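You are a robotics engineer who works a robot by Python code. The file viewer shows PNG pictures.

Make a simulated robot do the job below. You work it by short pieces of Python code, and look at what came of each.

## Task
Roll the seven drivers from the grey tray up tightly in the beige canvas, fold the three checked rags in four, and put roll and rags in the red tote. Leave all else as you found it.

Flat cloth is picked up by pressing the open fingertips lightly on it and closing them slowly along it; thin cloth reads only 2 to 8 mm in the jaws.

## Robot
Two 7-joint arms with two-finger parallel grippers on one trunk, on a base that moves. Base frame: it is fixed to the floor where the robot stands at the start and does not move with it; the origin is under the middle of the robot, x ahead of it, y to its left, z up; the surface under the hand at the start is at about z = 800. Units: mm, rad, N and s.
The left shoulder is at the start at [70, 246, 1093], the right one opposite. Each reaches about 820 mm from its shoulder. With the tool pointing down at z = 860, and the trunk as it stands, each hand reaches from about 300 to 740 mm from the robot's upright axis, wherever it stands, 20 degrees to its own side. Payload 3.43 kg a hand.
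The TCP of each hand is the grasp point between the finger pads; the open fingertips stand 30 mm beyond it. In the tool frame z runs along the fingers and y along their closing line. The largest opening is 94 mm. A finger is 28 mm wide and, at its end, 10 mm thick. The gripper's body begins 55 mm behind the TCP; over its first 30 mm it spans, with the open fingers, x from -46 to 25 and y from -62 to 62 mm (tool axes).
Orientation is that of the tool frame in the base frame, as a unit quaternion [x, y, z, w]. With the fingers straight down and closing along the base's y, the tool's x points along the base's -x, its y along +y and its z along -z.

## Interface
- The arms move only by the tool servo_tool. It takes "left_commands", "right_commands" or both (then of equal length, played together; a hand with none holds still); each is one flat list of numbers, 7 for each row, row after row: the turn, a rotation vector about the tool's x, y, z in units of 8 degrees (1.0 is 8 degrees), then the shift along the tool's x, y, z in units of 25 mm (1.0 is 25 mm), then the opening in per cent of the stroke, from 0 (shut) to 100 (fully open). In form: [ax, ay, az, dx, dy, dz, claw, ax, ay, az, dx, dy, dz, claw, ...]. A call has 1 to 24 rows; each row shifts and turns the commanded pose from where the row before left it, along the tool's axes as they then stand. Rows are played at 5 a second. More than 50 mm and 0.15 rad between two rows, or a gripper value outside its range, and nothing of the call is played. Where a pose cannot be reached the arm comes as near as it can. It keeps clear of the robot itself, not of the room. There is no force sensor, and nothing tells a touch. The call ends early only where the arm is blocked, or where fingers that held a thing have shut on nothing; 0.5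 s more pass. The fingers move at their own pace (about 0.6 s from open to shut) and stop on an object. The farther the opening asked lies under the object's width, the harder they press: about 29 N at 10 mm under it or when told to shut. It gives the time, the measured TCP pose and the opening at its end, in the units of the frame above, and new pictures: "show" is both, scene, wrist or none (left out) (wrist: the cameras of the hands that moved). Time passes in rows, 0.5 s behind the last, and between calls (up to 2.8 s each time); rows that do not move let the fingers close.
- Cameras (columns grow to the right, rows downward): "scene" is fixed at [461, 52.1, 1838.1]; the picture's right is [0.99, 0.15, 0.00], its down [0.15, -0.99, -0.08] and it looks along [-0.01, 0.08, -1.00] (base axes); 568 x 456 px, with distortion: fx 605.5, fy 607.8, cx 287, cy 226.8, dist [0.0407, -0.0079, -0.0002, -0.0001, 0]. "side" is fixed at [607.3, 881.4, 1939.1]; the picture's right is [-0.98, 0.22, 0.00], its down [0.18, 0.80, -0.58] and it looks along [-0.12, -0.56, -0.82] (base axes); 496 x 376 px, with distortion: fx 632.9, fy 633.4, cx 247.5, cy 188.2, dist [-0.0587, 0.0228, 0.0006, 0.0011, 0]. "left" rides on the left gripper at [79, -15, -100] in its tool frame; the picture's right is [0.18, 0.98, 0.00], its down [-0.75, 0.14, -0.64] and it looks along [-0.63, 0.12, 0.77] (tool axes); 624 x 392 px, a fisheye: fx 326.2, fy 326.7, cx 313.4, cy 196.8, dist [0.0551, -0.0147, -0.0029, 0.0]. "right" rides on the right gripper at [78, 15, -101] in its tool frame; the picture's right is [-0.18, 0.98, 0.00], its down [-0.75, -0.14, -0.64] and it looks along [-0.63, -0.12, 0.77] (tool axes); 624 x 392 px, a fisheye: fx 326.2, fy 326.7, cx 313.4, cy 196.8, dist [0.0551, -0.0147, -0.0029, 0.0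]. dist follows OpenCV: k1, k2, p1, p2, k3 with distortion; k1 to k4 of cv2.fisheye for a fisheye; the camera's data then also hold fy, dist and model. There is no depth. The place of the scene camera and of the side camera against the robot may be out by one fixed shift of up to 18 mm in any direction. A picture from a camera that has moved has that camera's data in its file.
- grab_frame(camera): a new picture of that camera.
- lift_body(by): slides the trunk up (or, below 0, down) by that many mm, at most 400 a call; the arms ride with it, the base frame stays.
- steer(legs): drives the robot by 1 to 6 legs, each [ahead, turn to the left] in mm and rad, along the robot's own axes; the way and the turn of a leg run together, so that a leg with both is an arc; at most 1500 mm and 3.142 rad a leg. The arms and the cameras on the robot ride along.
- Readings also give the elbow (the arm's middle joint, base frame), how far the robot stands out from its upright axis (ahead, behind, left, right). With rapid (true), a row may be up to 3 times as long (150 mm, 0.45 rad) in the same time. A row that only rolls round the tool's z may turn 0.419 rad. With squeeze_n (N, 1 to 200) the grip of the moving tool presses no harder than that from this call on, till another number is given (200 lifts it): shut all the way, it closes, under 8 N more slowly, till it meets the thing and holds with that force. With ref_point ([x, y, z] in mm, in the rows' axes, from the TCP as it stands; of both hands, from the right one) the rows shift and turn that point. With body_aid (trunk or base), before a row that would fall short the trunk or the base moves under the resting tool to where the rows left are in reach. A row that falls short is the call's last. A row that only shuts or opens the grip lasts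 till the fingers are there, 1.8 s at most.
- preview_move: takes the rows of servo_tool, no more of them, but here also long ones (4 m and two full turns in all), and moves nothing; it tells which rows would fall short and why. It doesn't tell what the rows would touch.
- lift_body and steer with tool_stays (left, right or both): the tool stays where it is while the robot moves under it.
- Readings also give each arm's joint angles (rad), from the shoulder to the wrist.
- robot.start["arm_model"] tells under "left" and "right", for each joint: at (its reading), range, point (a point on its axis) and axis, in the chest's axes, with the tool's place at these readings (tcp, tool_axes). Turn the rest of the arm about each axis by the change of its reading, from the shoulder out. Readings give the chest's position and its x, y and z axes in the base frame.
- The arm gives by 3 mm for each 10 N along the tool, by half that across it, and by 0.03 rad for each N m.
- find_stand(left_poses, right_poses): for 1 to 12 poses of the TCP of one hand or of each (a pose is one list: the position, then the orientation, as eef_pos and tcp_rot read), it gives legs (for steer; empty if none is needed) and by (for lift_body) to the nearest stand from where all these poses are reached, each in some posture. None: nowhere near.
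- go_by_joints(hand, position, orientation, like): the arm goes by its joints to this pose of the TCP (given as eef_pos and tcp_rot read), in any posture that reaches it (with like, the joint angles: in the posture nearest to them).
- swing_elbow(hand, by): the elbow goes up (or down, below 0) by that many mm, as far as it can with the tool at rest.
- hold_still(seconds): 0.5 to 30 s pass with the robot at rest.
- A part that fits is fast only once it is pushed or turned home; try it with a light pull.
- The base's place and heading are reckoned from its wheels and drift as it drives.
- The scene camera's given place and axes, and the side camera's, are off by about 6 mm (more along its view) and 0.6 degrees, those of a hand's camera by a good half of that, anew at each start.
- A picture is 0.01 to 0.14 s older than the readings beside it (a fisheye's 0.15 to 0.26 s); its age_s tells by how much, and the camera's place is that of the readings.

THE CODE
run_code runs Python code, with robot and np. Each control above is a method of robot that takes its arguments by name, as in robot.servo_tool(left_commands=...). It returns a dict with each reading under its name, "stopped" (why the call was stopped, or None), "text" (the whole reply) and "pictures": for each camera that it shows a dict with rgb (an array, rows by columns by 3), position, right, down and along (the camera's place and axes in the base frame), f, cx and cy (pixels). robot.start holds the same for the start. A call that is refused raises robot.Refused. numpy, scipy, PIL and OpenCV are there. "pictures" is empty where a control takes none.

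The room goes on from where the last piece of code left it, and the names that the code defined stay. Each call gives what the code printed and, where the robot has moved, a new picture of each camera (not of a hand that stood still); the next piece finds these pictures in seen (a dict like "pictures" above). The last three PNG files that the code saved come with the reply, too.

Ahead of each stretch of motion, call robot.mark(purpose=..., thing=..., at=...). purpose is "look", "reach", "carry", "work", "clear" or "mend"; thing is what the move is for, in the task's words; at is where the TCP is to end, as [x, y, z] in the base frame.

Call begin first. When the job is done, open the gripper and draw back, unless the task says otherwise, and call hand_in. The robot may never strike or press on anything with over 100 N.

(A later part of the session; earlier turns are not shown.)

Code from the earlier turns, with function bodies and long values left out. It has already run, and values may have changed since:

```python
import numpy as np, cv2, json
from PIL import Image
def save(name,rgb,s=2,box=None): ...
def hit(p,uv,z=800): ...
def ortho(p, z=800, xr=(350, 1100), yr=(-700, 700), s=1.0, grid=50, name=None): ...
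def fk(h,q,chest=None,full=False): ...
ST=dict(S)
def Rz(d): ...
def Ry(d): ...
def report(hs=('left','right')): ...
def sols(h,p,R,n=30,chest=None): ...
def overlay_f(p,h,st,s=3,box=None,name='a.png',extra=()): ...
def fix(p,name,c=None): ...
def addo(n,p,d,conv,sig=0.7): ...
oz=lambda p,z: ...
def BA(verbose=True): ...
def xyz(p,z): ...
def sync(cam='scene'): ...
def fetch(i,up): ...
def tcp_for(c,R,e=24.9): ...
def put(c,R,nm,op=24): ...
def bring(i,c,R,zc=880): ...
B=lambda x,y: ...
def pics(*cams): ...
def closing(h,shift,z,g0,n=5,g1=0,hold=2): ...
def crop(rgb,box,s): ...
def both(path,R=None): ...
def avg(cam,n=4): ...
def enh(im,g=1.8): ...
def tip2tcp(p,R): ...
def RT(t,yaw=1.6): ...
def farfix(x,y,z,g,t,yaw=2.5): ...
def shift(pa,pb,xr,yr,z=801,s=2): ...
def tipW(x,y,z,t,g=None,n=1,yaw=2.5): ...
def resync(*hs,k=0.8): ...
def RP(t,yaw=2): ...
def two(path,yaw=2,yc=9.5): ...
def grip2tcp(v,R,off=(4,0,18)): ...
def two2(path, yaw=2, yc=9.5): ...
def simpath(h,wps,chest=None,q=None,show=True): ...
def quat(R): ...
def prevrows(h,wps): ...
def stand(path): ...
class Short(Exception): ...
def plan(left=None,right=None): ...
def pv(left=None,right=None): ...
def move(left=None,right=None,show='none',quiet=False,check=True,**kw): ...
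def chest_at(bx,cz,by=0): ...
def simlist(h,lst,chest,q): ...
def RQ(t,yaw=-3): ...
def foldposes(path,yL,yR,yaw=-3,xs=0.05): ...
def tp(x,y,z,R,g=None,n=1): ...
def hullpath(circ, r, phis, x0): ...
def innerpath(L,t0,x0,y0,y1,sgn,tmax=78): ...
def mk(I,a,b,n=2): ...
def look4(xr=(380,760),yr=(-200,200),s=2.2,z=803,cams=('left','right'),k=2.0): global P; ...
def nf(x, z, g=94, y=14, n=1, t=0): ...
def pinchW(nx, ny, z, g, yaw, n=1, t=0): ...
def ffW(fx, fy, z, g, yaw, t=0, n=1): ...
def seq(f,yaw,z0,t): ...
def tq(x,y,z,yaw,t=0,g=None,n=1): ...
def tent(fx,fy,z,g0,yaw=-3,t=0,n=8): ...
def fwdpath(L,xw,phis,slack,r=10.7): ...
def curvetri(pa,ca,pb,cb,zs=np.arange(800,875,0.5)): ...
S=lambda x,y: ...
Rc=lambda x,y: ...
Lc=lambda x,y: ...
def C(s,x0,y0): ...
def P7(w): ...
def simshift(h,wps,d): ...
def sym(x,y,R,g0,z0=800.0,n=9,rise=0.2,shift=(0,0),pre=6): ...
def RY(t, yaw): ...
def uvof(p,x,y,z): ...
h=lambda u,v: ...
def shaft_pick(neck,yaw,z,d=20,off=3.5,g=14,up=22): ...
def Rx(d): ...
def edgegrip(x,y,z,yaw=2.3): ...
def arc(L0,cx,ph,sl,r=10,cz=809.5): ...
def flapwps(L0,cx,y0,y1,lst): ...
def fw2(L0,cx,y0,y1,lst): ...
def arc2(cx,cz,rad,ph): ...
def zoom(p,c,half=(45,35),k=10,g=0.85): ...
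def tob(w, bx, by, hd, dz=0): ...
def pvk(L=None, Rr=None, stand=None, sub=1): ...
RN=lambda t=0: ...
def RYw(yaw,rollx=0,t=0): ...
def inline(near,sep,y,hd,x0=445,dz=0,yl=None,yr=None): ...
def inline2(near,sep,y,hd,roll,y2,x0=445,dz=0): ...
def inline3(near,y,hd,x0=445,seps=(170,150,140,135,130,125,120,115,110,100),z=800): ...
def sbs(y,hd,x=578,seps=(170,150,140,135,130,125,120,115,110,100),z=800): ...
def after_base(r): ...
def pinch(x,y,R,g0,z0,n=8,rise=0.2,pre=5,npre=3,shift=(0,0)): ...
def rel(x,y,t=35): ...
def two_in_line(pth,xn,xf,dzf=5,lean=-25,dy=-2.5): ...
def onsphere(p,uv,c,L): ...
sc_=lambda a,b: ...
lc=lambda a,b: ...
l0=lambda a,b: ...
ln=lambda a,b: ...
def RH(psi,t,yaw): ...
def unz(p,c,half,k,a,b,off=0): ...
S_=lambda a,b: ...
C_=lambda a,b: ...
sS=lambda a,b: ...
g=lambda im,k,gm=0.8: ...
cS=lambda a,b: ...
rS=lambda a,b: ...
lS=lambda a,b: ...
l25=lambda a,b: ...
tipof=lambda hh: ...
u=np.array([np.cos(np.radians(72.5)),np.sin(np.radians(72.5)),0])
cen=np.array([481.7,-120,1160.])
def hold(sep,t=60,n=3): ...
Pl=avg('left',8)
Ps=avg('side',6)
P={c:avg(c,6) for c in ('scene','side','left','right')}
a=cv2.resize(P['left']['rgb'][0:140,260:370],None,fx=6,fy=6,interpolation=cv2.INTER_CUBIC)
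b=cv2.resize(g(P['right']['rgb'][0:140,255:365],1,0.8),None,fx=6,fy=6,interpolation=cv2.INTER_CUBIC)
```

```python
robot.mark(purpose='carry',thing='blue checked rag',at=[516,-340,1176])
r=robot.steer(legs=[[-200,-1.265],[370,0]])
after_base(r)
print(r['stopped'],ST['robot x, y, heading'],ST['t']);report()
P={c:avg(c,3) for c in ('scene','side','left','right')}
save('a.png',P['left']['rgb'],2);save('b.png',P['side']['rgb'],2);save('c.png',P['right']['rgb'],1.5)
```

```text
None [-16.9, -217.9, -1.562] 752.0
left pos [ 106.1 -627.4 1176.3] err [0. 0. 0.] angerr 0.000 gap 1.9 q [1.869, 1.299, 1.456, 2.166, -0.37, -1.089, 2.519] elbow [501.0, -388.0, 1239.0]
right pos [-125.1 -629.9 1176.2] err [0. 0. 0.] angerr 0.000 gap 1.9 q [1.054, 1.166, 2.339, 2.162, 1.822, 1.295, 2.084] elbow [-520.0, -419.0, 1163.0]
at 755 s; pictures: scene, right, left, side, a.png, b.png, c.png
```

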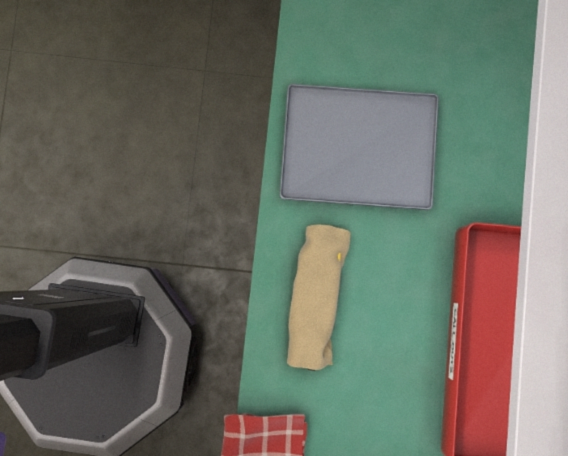

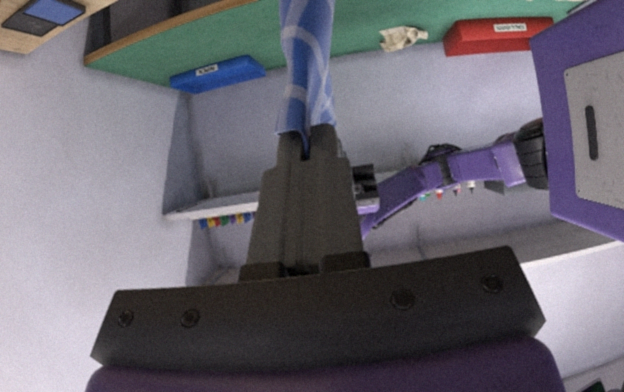

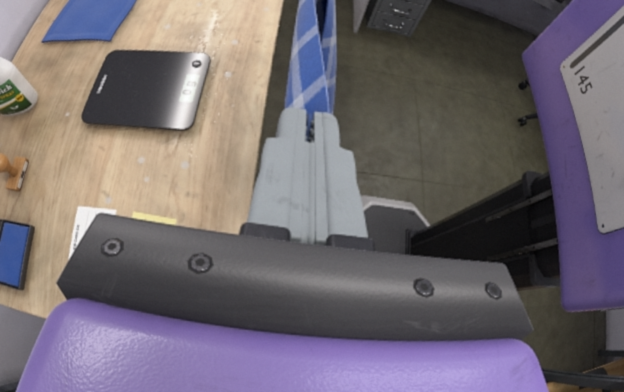

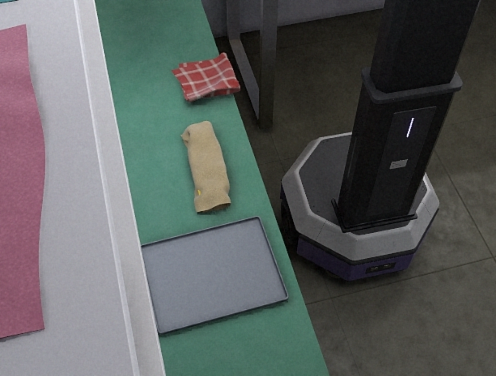

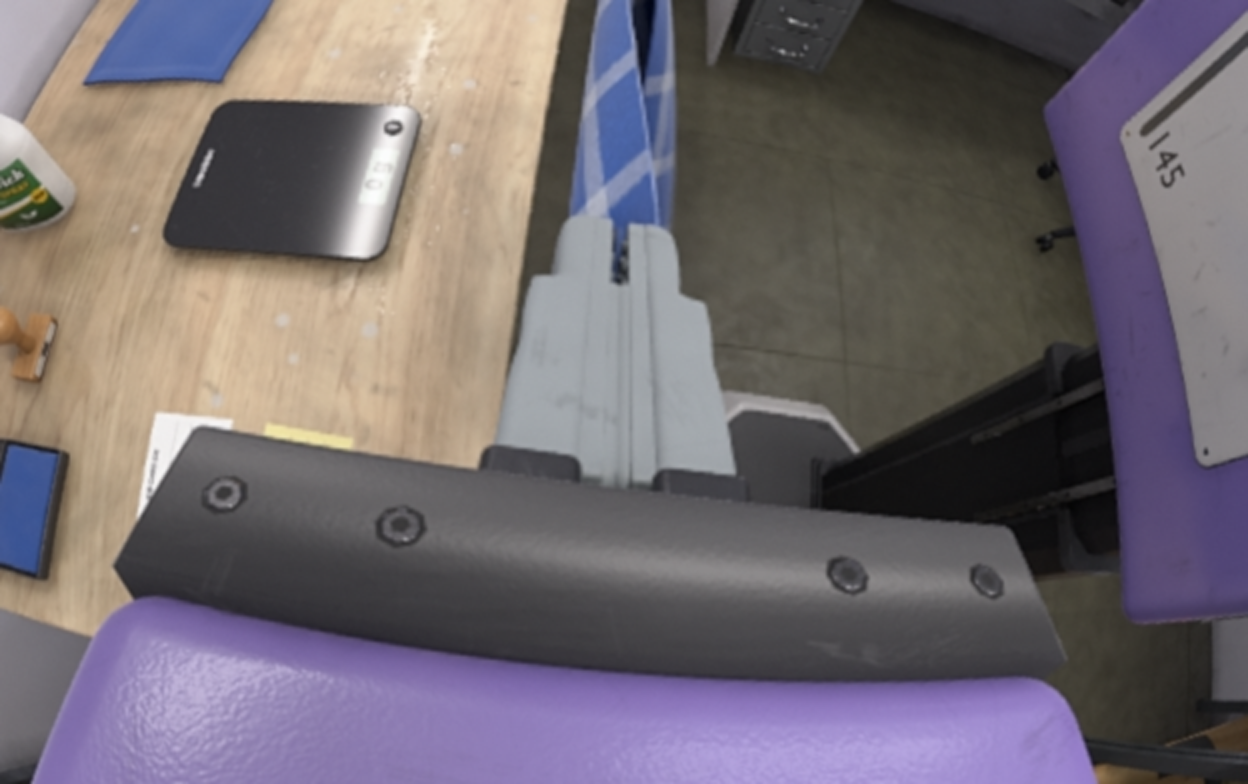

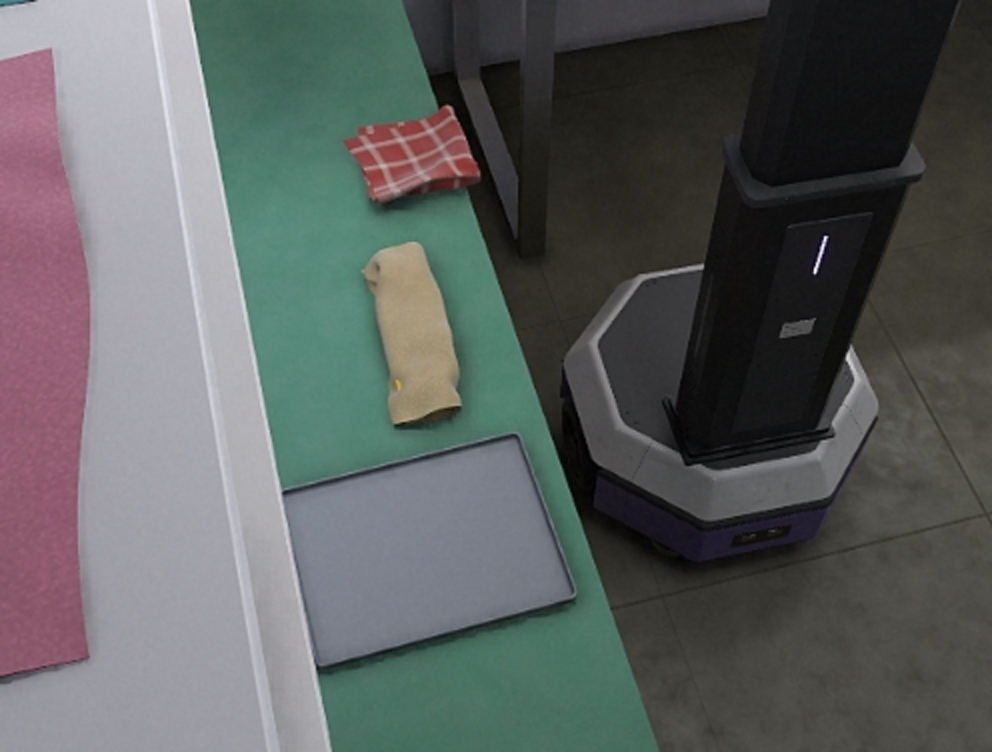

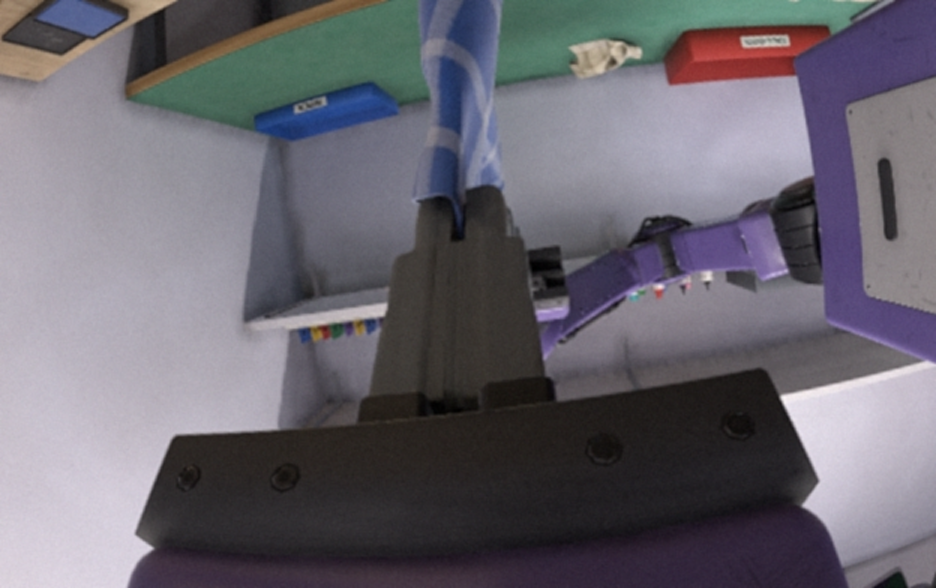

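```python
REF={c:avg(c,6) for c in ('scene','side')}
robot.mark(purpose='carry',thing='blue checked rag',at=[516,-222,1176])
r=robot.steer(legs=[[190,1.582]])
after_base(r)
print(r['stopped'],ST['robot x, y, heading'],ST['t']);report()
P={c:avg(c,3) for c in ('scene','side','left','right')}
Image.fromarray(ortho(P['left'],803,(350,1000),(-900,-100),1.3,grid=50)).save('a.png')
```

```text
None [105.2, -339.7, 0.013] 759.2
left pos [ 514.4 -213.4 1175.9] err [0. 0. 0.] angerr 0.000 gap 1.9 q [1.873, 1.3, 1.454, 2.169, -0.375, -1.084, 2.522] elbow [271.0, 181.0, 1239.0]
right pos [ 518.5 -444.3 1175.6] err [0. 0. 0.] angerr 0.000 gap 1.9 q [1.054, 1.168, 2.337, 2.164, 1.82, 1.292, 2.089] elbow [309.0, -840.0, 1163.0]
at 760 s; pictures: scene, right, left, side, a.png
```

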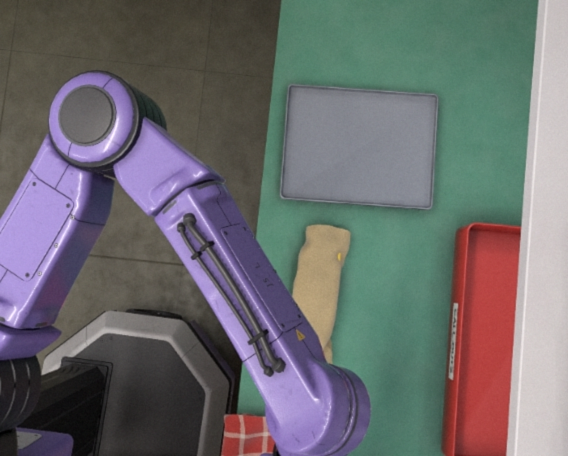

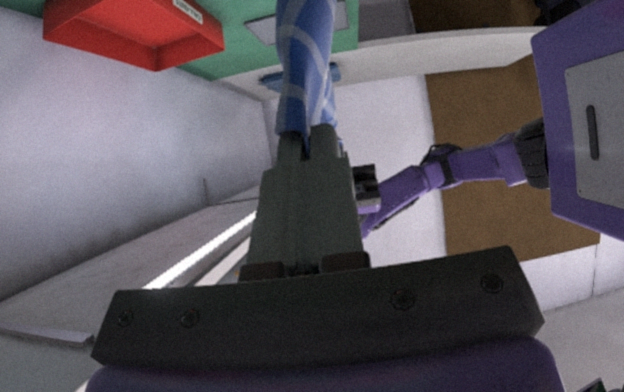

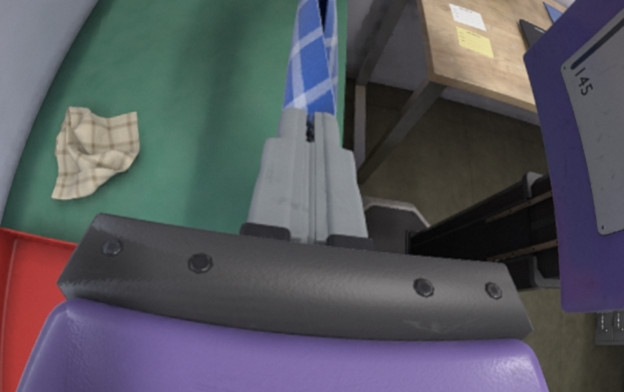

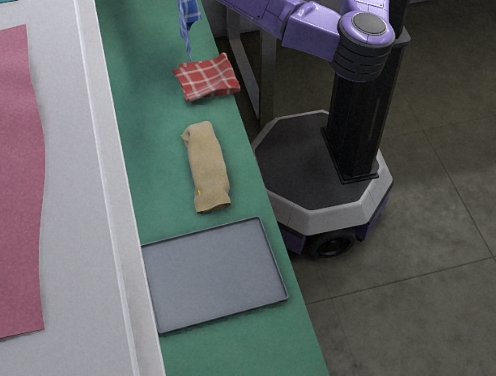

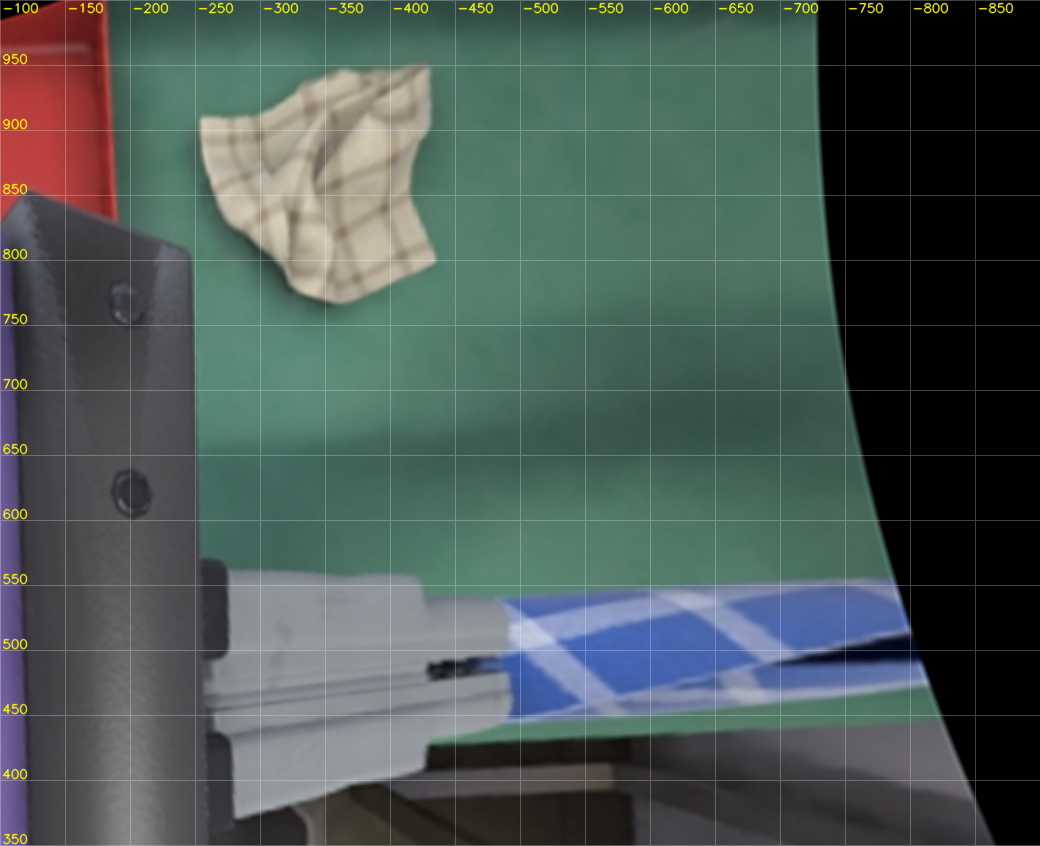

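```python
P={c:avg(c,6) for c in ('side','left')}
save('a.png',P['side']['rgb'],8,(150,0,270,110))
print(tipof('left'),tipof('right'))
print(hit(P['side'],np.array([[188.,56]]),870),hit(P['side'],np.array([[188.,56]]),900))
def bl(x,y,z,t,n,sep=182,g=0,psi=0,rl=0):
    d=Rz(psi)@np.array([0,sep/2,0])
    return tp(x+d[0],y+d[1],z,Ry(rl)@RH(-90+psi,t,0),g,n),tp(x-d[0],y-d[1],z,Ry(rl)@RH(90+psi,t,180),g,n)
def both(lst): return [a for a,b in lst],[b for a,b in lst]
path=[bl(590,-470,1110,55,6),bl(610,-470,1060,50,3),bl(560,-470,1010,48,4),bl(440,-470,950,46,6),bl(470,-470,920,46,3),bl(555,-470,825,46,5)]
L,Rr=both(path)
q=simpath('left',L);q=simpath('right',Rr)
print(pv(L,Rr))
```

```text
[ 514.96413849 -238.84164462 1160.01275773] [ 518.13758084 -418.83464468 1159.74489575]
[ 499.94624088 -260.29454288  870.        ] [ 502.98685814 -228.01157891  900.        ]
left [ 590. -354. 1127.] err 0.0 0.000 [ 1.78  0.72  1.4   1.82 -0.56 -0.83  2.53] elbow [ 404.   80. 1256.] wrist [ 590. -199. 1236.]
left [ 610. -356. 1079.] err 0.0 0.000 [ 1.74  0.64  1.34  1.72 -0.61 -0.84  2.51] elbow [ 418.   61. 1247.] wrist [ 610. -210. 1201.]
left [ 560. -357. 1030.] err 0.0 0.000 [ 1.75  0.68  1.22  1.91 -0.8  -0.66  2.57] elbow [ 411.   72. 1245.] wrist [ 560. -216. 1157.]
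left [ 440. -357.  971.] err 0.1 0.000 [ 2.14  0.44  0.68  2.28 -1.37  0.01  2.99] elbow [ 411.   18. 1337.] wrist [ 440. -221. 1103.]
left [ 470. -357.  941.] err 0.1 0.000 [ 1.79  0.62  0.91  2.15 -1.4  -0.28  2.92] elbow [ 418.   61. 1248.] wrist [ 470. -221. 1073.]
left [ 555. -357.  846.] err 0.0 0.000 [ 1.31  0.57  1.21  1.66 -1.04 -0.5   2.35] elbow [ 419.   43. 1135.] wrist [ 555. -221.  978.]
right [ 590. -586. 1127.] err 0.0 0.000 [1.   1.28 2.31 1.78 1.84 1.6  1.52] elbow [ 281. -855. 1171.] wrist [ 590. -741. 1236.]
right [ 610. -584. 1079.] err 0.0 0.000 [0.99 1.21 2.24 1.72 1.71 1.6  1.5 ] elbow [ 298. -845. 1158.] wrist [ 610. -729. 1202.]
right [ 560. -583. 1030.] err 0.0 0.000 [0.83 1.37 2.23 1.92 1.8  1.4  1.51] elbow [ 254. -863. 1170.] wrist [ 560. -724. 1157.]
right [ 440. -583.  971.] err 0.0 0.000 [0.64 1.76 2.07 2.3  2.04 0.98 1.42] elbow [ 177. -874. 1243.] wrist [ 440. -719. 1103.]
right [ 470. -583.  941.] err 0.0 0.000 [0.61 1.61 2.08 2.16 1.94 1.01 1.43] elbow [ 204. -875. 1207.] wrist [ 470. -719. 1073.]
right [ 555. -583.  846.] err 0.0 0.000 [0.63 1.19 2.04 1.68 1.77 1.12 1.32] elbow [ 272. -842. 1111.] wrist [ 555. -719.  978.]
every row is in reach
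at 760 s; pictures: scene, side, a.png
```

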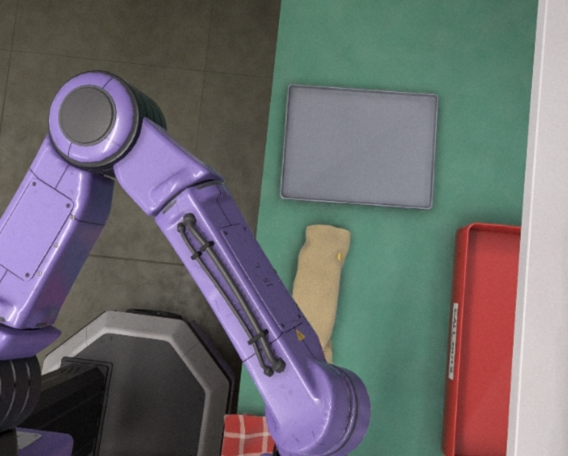

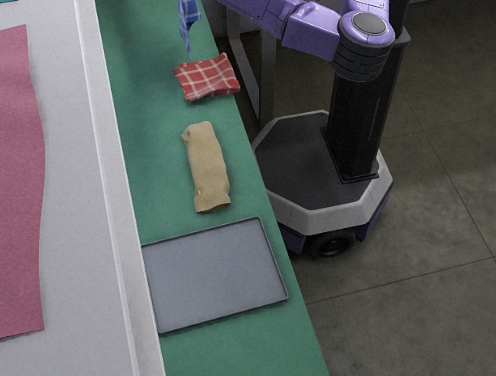

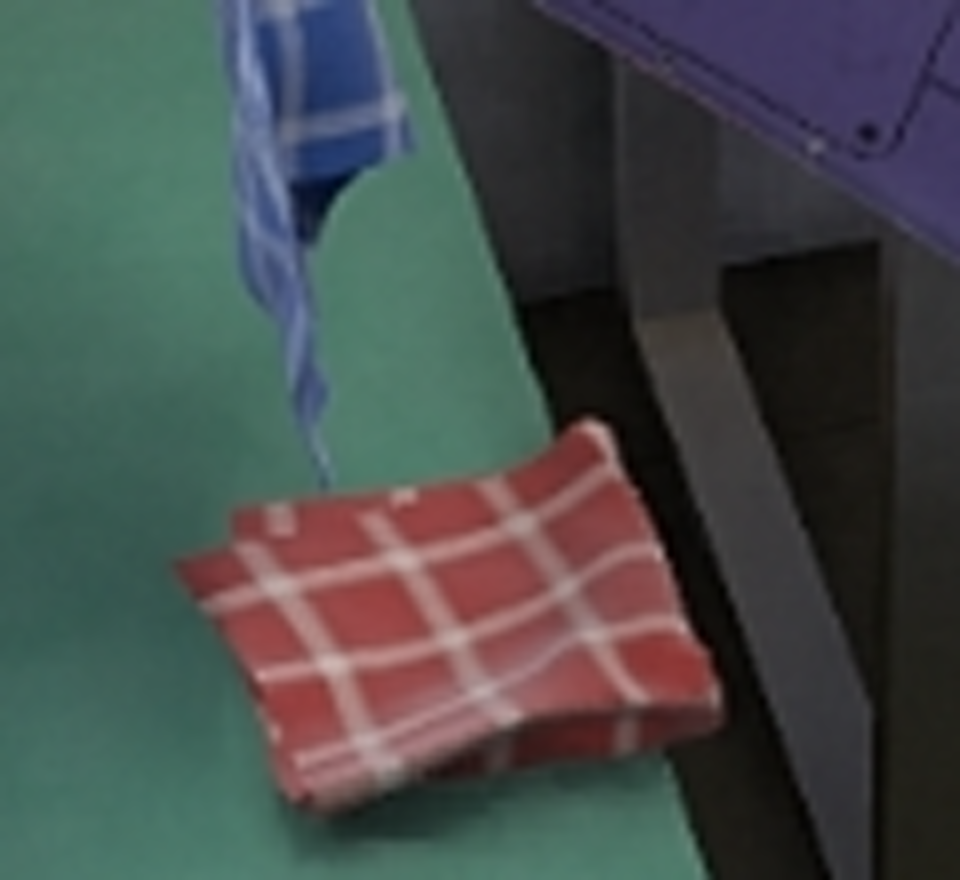

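```python
robot.mark(purpose='carry',thing='blue checked rag',at=[590,-360,1130])
L,Rr=both([bl(530,-360,1156,54,3,181),bl(575,-440,1135,46,5,182),bl(590,-470,1108,41,4,182),bl(590,-470,1108,41,2,182)])
move(left=L,right=Rr);resync('left','right',k=1)
P={c:avg(c,4) for c in ('side','left','right')}
save('a.png',P['side']['rgb'],8,(140,0,260,80))
a=cv2.resize(P['left']['rgb'][0:200,220:410],None,fx=3.5,fy=3.5,interpolation=cv2.INTER_CUBIC)
b=cv2.resize(g(P['right']['rgb'][0:200,215:405],1,0.8),None,fx=3.5,fy=3.5,interpolation=cv2.INTER_CUBIC)
Image.fromarray(np.hstack([a,b])).save('c.png')
```

```text
rows 14 t 762.8
left pos [ 589.3 -359.9 1130.4] err [-0.7 -0.6 -0.2] angerr 0.005 gap 1.9 q [1.967, 0.588, 1.286, 1.763, -0.588, -0.979, 2.754] elbow [411.0, 49.0, 1303.0]
right pos [ 590.2 -579.5 1131.3] err [0.2 1.2 0.7] angerr 0.002 gap 1.9 q [1.344, 1.257, 2.011, 1.813, 1.641, 1.693, 1.63] elbow [298.0, -850.0, 1198.0]
at 764 s; pictures: scene, right, left, side, a.png, c.png
```

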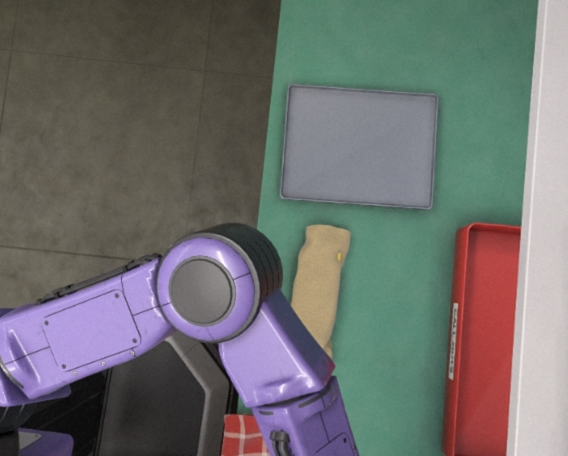

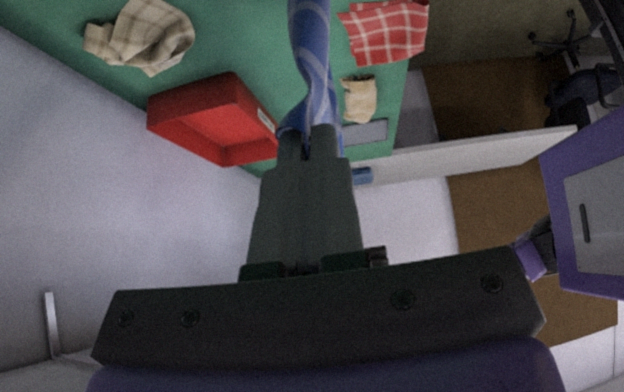

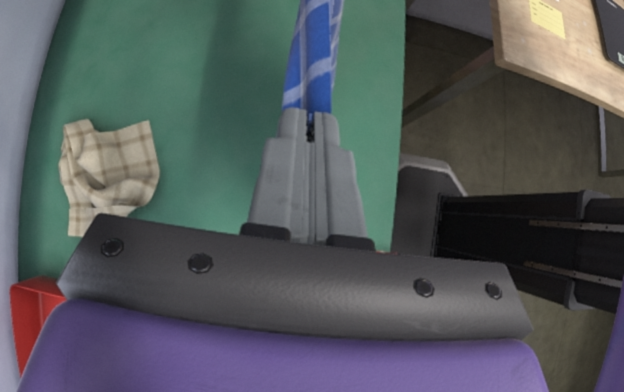

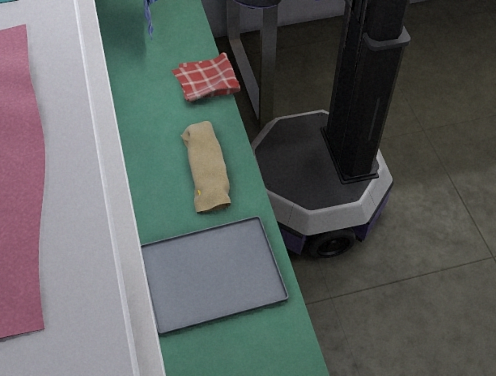

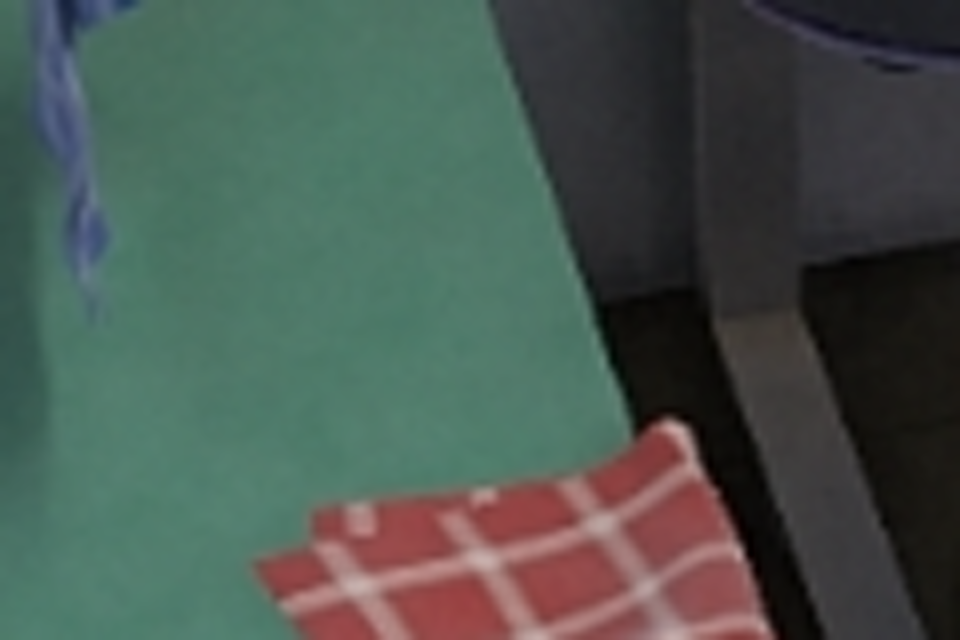

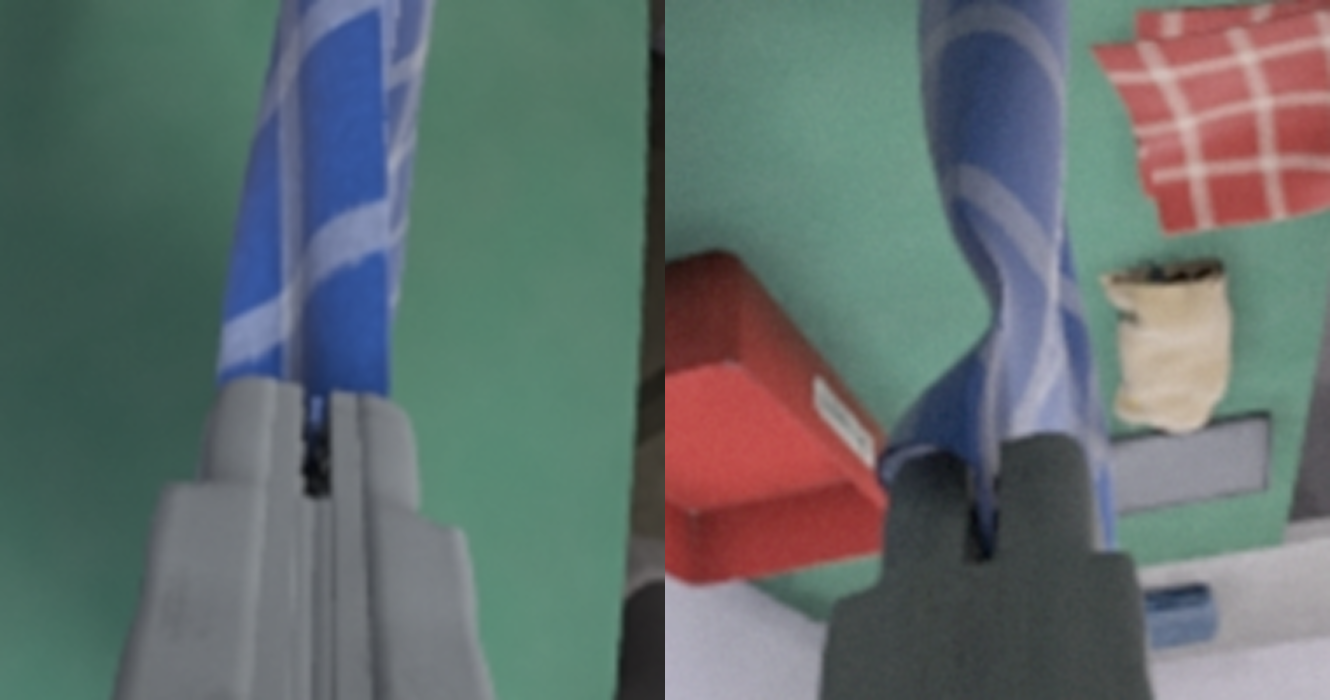

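```python
robot.mark(purpose='work',thing='blue checked rag',at=[435,-360,975])
L,Rr=both([bl(588,-470,1088,41,2,182),bl(560,-470,1062,41,2,183),bl(515,-470,1020,42,3,184),bl(470,-470,980,44,3,184),bl(432,-470,952,46,3,184),bl(432,-470,952,46,1,184)])
q=simpath('left',L)
move(left=L,right=Rr)
P={c:avg(c,4) for c in ('side','left','right')}
save('a.png',P['side']['rgb'],8,(130,0,250,80))
Image.fromarray(np.hstack([ortho(P['left'],803,(400,680),(-640,-320),2.0,grid=50),g(ortho(P['right'],803,(400,680),(-640,-320),2.0,grid=50),1,0.8)])).save('c.png')
```

```text
left [ 588. -359. 1111.] err 0.0 0.000 [ 1.94  0.59  1.27  1.78 -0.62 -0.94  2.73] elbow [ 413.   49. 1295.] wrist [ 588. -235. 1254.]
left [ 560. -359. 1085.] err 0.0 0.000 [ 1.94  0.63  1.22  1.9  -0.72 -0.84  2.76] elbow [ 409.   59. 1292.] wrist [ 560. -234. 1228.]
left [ 515. -358. 1042.] err 0.0 0.000 [ 1.94  0.66  1.11  2.07 -0.91 -0.64  2.82] elbow [ 404.   68. 1287.] wrist [ 515. -231. 1184.]
left [ 470. -357. 1002.] err 0.0 0.000 [ 1.97  0.65  0.95  2.22 -1.16 -0.39  2.9 ] elbow [ 404.   66. 1291.] wrist [ 470. -225. 1138.]
left [ 432. -356.  973.] err 0.1 0.000 [ 2.22  0.37  0.63  2.31 -1.36  0.12  2.99] elbow [ 4.070e+02 -1.000e+00  1.358e+03] wrist [ 432. -220. 1105.]
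left [ 432. -356.  973.] err 0.1 0.000 [ 2.22  0.37  0.63  2.31 -1.36  0.12  2.99] elbow [ 4.070e+02 -1.000e+00  1.358e+03] wrist [ 432. -220. 1105.]
rows 14 t 767.0
left pos [ 432.2 -355.9  973.7] err [0.2 0.5 0.9] angerr 0.005 gap 1.9 q [2.168, 0.431, 0.668, 2.314, -0.939, 0.038, 2.557] elbow [409.0, 16.0, 1345.0]
right pos [ 432.3 -583.4  972.7] err [ 0.3  0.2 -0.1] angerr 0.005 gap 1.9 q [1.014, 1.768, 1.712, 2.321, 1.953, 1.03, 1.447] elbow [161.0, -874.0, 1230.0]
at 767 s; pictures: scene, right, left, side, a.png, c.png
```

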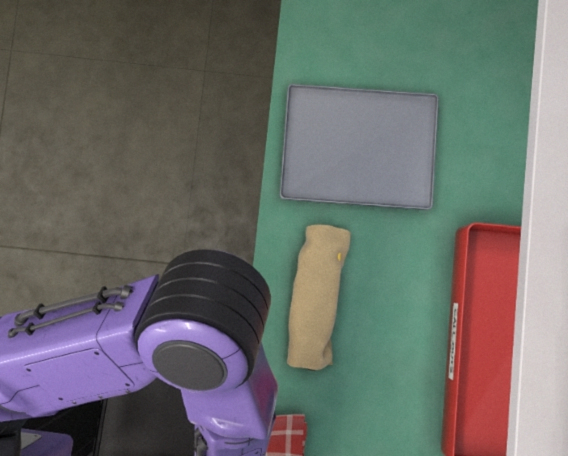

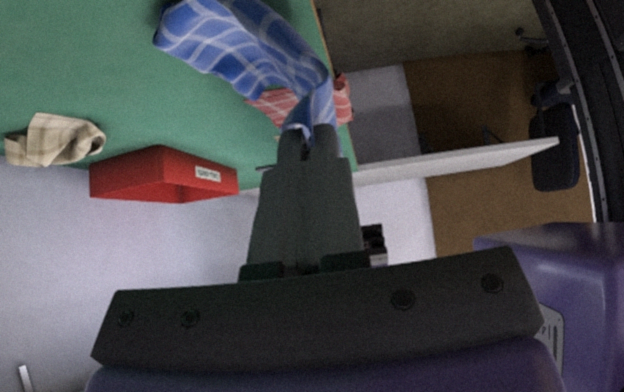

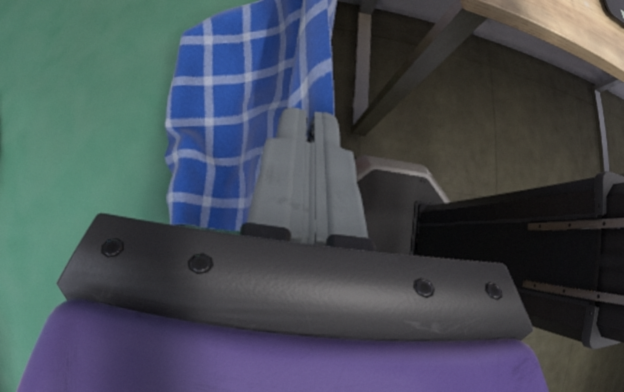

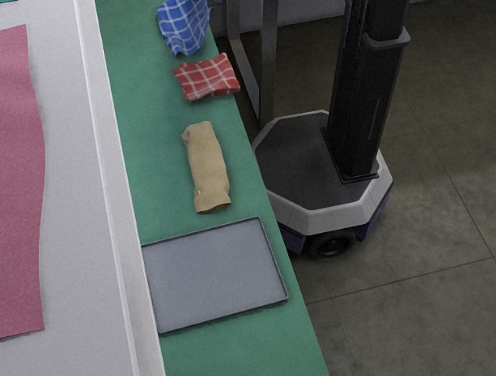

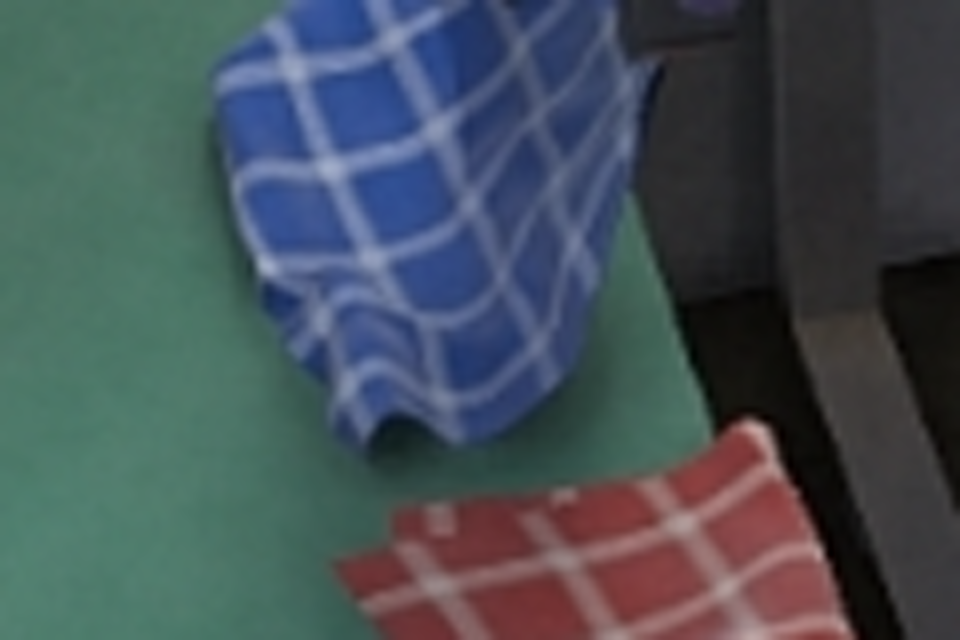

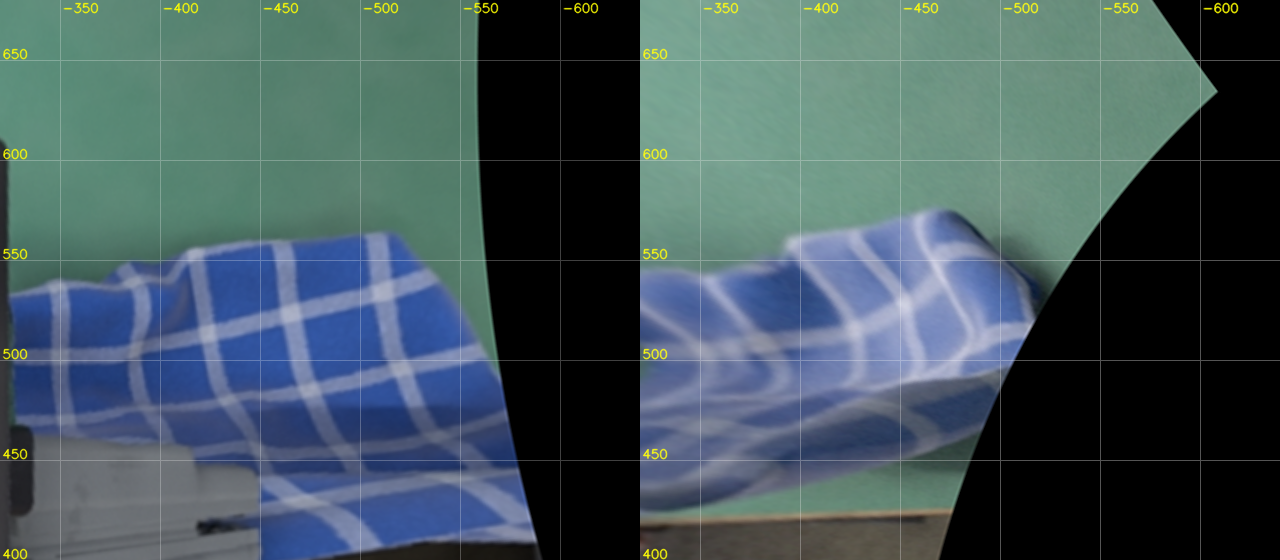

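```python
P={c:avg(c,8) for c in ('side','left','right')}
save('a.png',P['left']['rgb'],4.5,(130,0,360,240))
save('b.png',g(P['right']['rgb'],1,0.8),5.5,(140,0,370,170))
print(hit(P['side'],np.array([[176.3,57.3]]),801),hit(P['side'],np.array([[157.2,10]]),803))
Image.fromarray(ortho(P['side'],803,(380,680),(-560,-140),2.6,grid=50)).save('c.png')
print(P['left']['position'],P['right']['position'])
```

```text
[ 523.26700425 -336.52802629  801.        ] [ 546.24864869 -532.40028131  803.        ]
[ 439.96620458 -334.45384714 1097.88516323] [ 415.6116021  -706.52570147  984.12938277]
at 767 s; pictures: a.png, b.png, c.png
```

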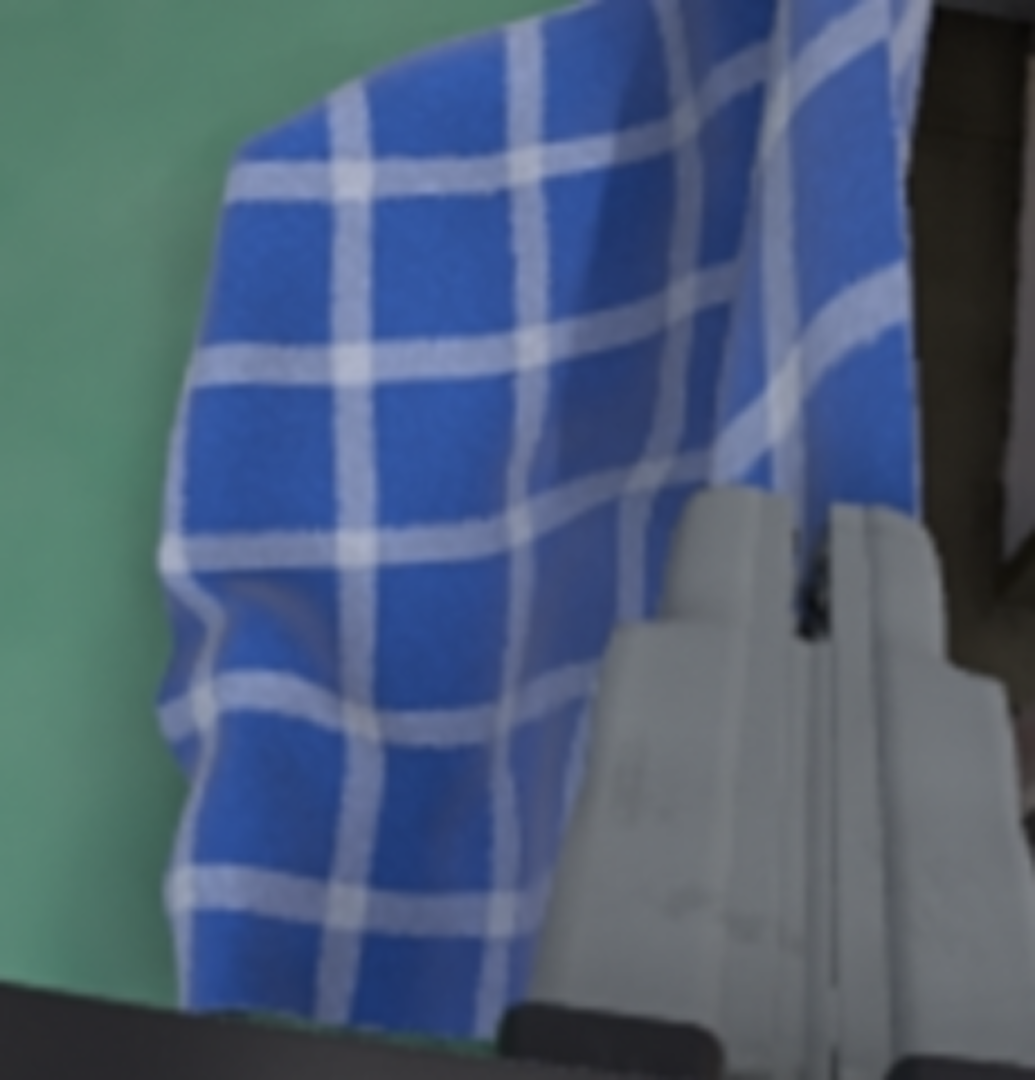

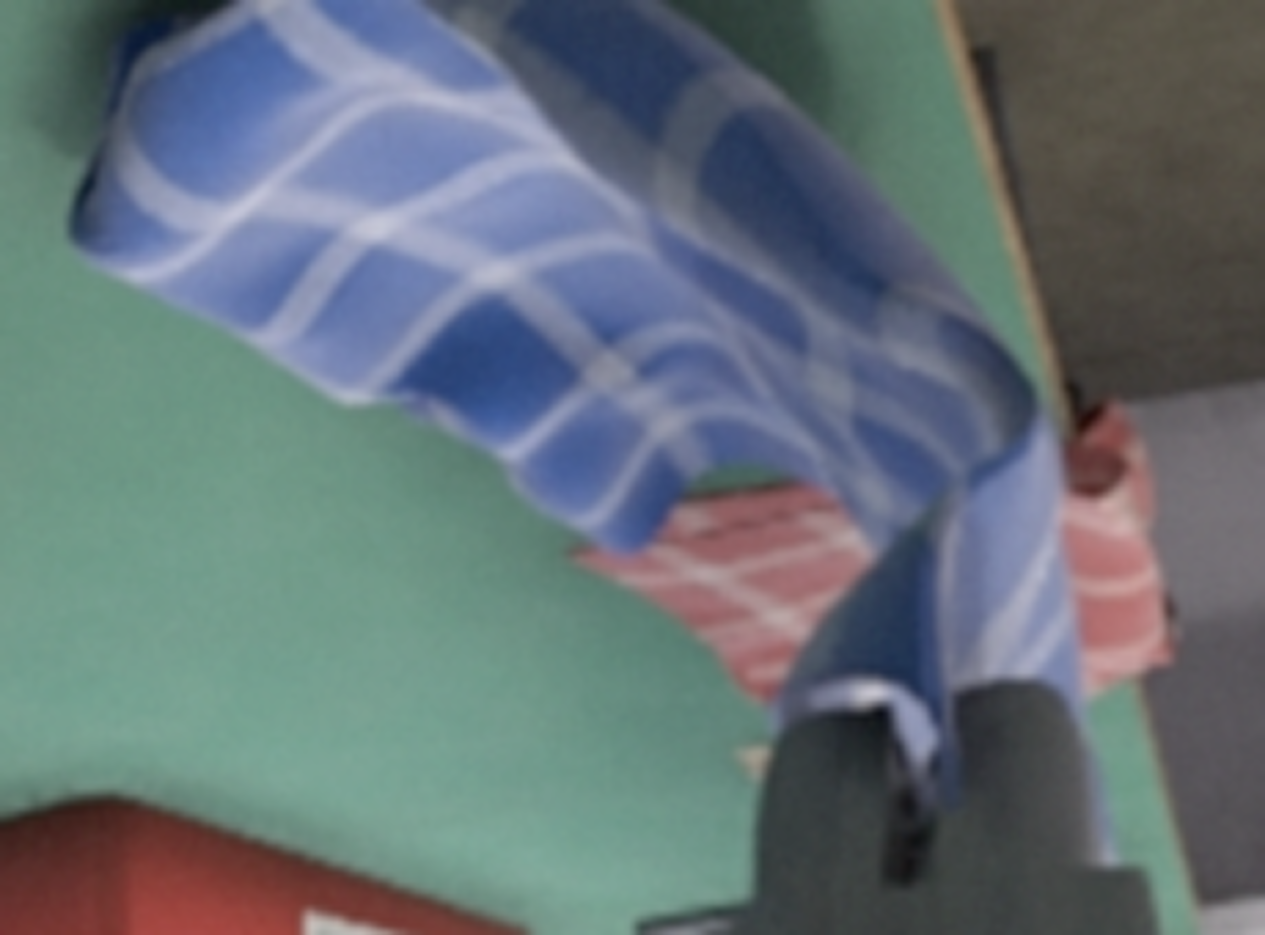

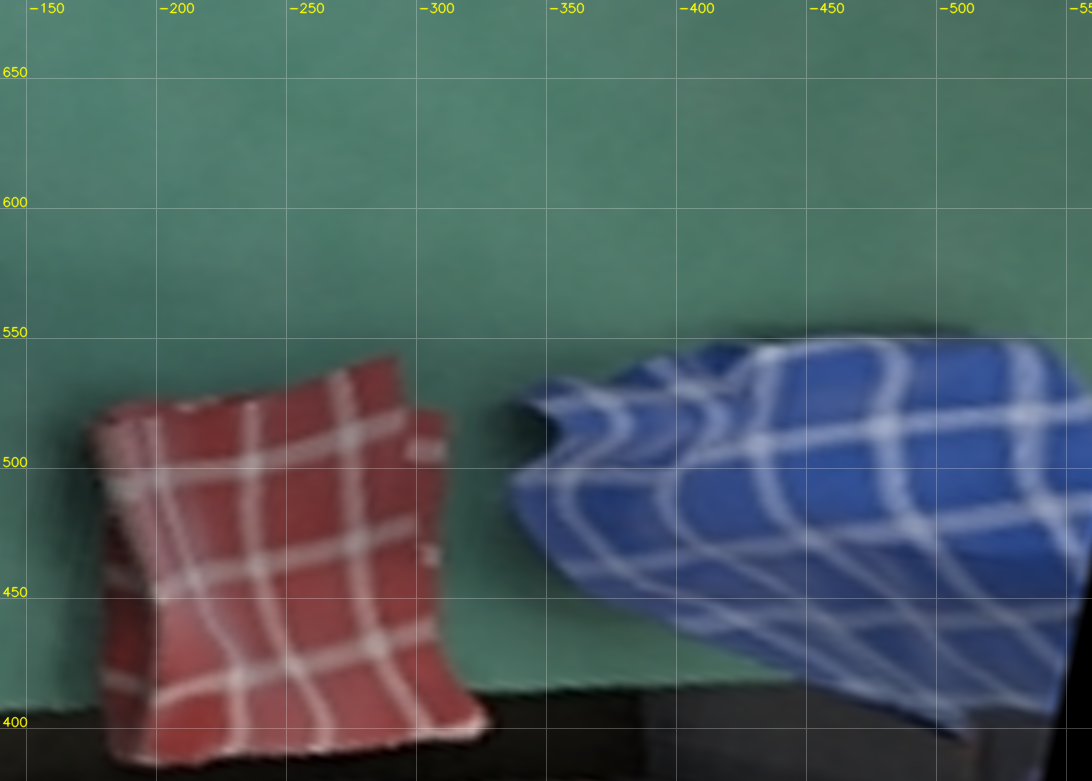

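```python
import os,glob
print(os.getcwd())
fs=sorted(glob.glob('/workdir/runs/start0/*'),key=os.path.getmtime)
print(len(fs),[os.path.basename(f) for f in fs[-60:]])
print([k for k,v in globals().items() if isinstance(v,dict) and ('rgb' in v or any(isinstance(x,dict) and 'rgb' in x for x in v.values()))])
```

```text
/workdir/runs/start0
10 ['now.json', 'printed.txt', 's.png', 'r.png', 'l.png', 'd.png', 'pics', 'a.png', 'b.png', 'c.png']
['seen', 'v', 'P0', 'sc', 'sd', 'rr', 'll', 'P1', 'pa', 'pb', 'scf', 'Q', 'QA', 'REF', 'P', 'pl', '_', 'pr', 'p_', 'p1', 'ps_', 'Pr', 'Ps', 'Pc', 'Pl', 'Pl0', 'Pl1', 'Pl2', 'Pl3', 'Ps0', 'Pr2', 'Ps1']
at 767 s; pictures: none, as the robot has not moved
```

```python
fs=sorted(glob.glob('pics/*'),key=os.path.getmtime)
print(len(fs),[os.path.basename(f) for f in fs[-70:]])
```

```text
6532 ['1816_right.json', '1957_side.json', '883_left.json', '298_scene.json', '831_side.png', '1260_scene.json', '1240_side.json', '608_right.json', '1006_side.png', '374_right.png', '1155_scene.json', '2936_side.png', '605_left.json', '082_scene.json', '201_right.json', '1961_scene.png', '1110_side.json', '2622_side.png', '532_side.png', '847_left.json', '1969_right.json', '792_left.png', '3012_left.png', '911_left.png', '120_left.json', '738_left.png', '1015_right.png', '488_right.png', '012_scene.json', '1793_scene.png', '1545_left.json', '045_right.png', '212_right.png', '3072_scene.json', '930_scene.png', '2970_side.json', '2301_side.png', '1509_side.png', '2814_right.png', '279_left.json', '2189_right.json', '1292_side.json', '1735_left.json', '923_side.png', '2851_scene.json', '2182_scene.png', '3035_scene.png', '636_right.png', '2568_right.png', '1754_left.png', '2262_left.png', '1199_left.json', '877_scene.json', '1801_right.png', '2897_right.png',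 '2431_side.json', '933_scene.png', '2266_right.png', '3089_left.json', '840_scene.png', '2176_scene.json', '1797_side.png', '1675_side.png', '297_side.png', '1897_scene.json', '439_right.json', '1297_left.json', '3004_scene.json', '1570_side.png', '1345_left.json']
at 767 s; pictures: none, as the robot has not moved
```

```python
import re
fl={}
for f in glob.glob('pics/*.png'):
    m=re.match(r'(\d+)_(\w+)\.png',os.path.basename(f))
    if m: fl.setdefault(m.group(2),[]).append(int(m.group(1)))
def distinct(cam,n,thr=4):
    out=[];prev=None
    for i in sorted(fl[cam],reverse=True):
        im=np.array(Image.open('pics/%03d_%s.png'%(i,cam)).convert('RGB'))
        sm=cv2.resize(im,(64,48),interpolation=cv2.INTER_AREA).astype(float)
        if prev is None or np.abs(sm-prev).mean()>thr:
            out.append((i,im));prev=sm
            if len(out)>=n:break
    return out[::-1]
def sheet(lst,cols,sc,box=None):
    ims=[]
    for i,im in lst:
        if box: im=im[box[1]:box[3],box[0]:box[2]]
        im=cv2.resize(im,None,fx=sc,fy=sc,interpolation=cv2.INTER_CUBIC).copy();cv2.putText(im,str(i),(5,18),0,0.6,(255,255,0),2);ims.append(im)
    while len(ims)%cols: ims.append(ims[0]*0)
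    return np.vstack([np.hstack(ims[k:k+cols]) for k in range(0,len(ims),cols)])
Image.fromarray(sheet(distinct('side',20,1.5),5,1.0,(60,0,380,300))).save('a.png')
Image.fromarray(sheet(distinct('left',16,3),4,0.62)).save('b.png')
Image.fromarray(sheet(distinct('right',16,3),4,0.62)).save('c.png')
```

```text
at 767 s; pictures: a.png, b.png, c.png
```

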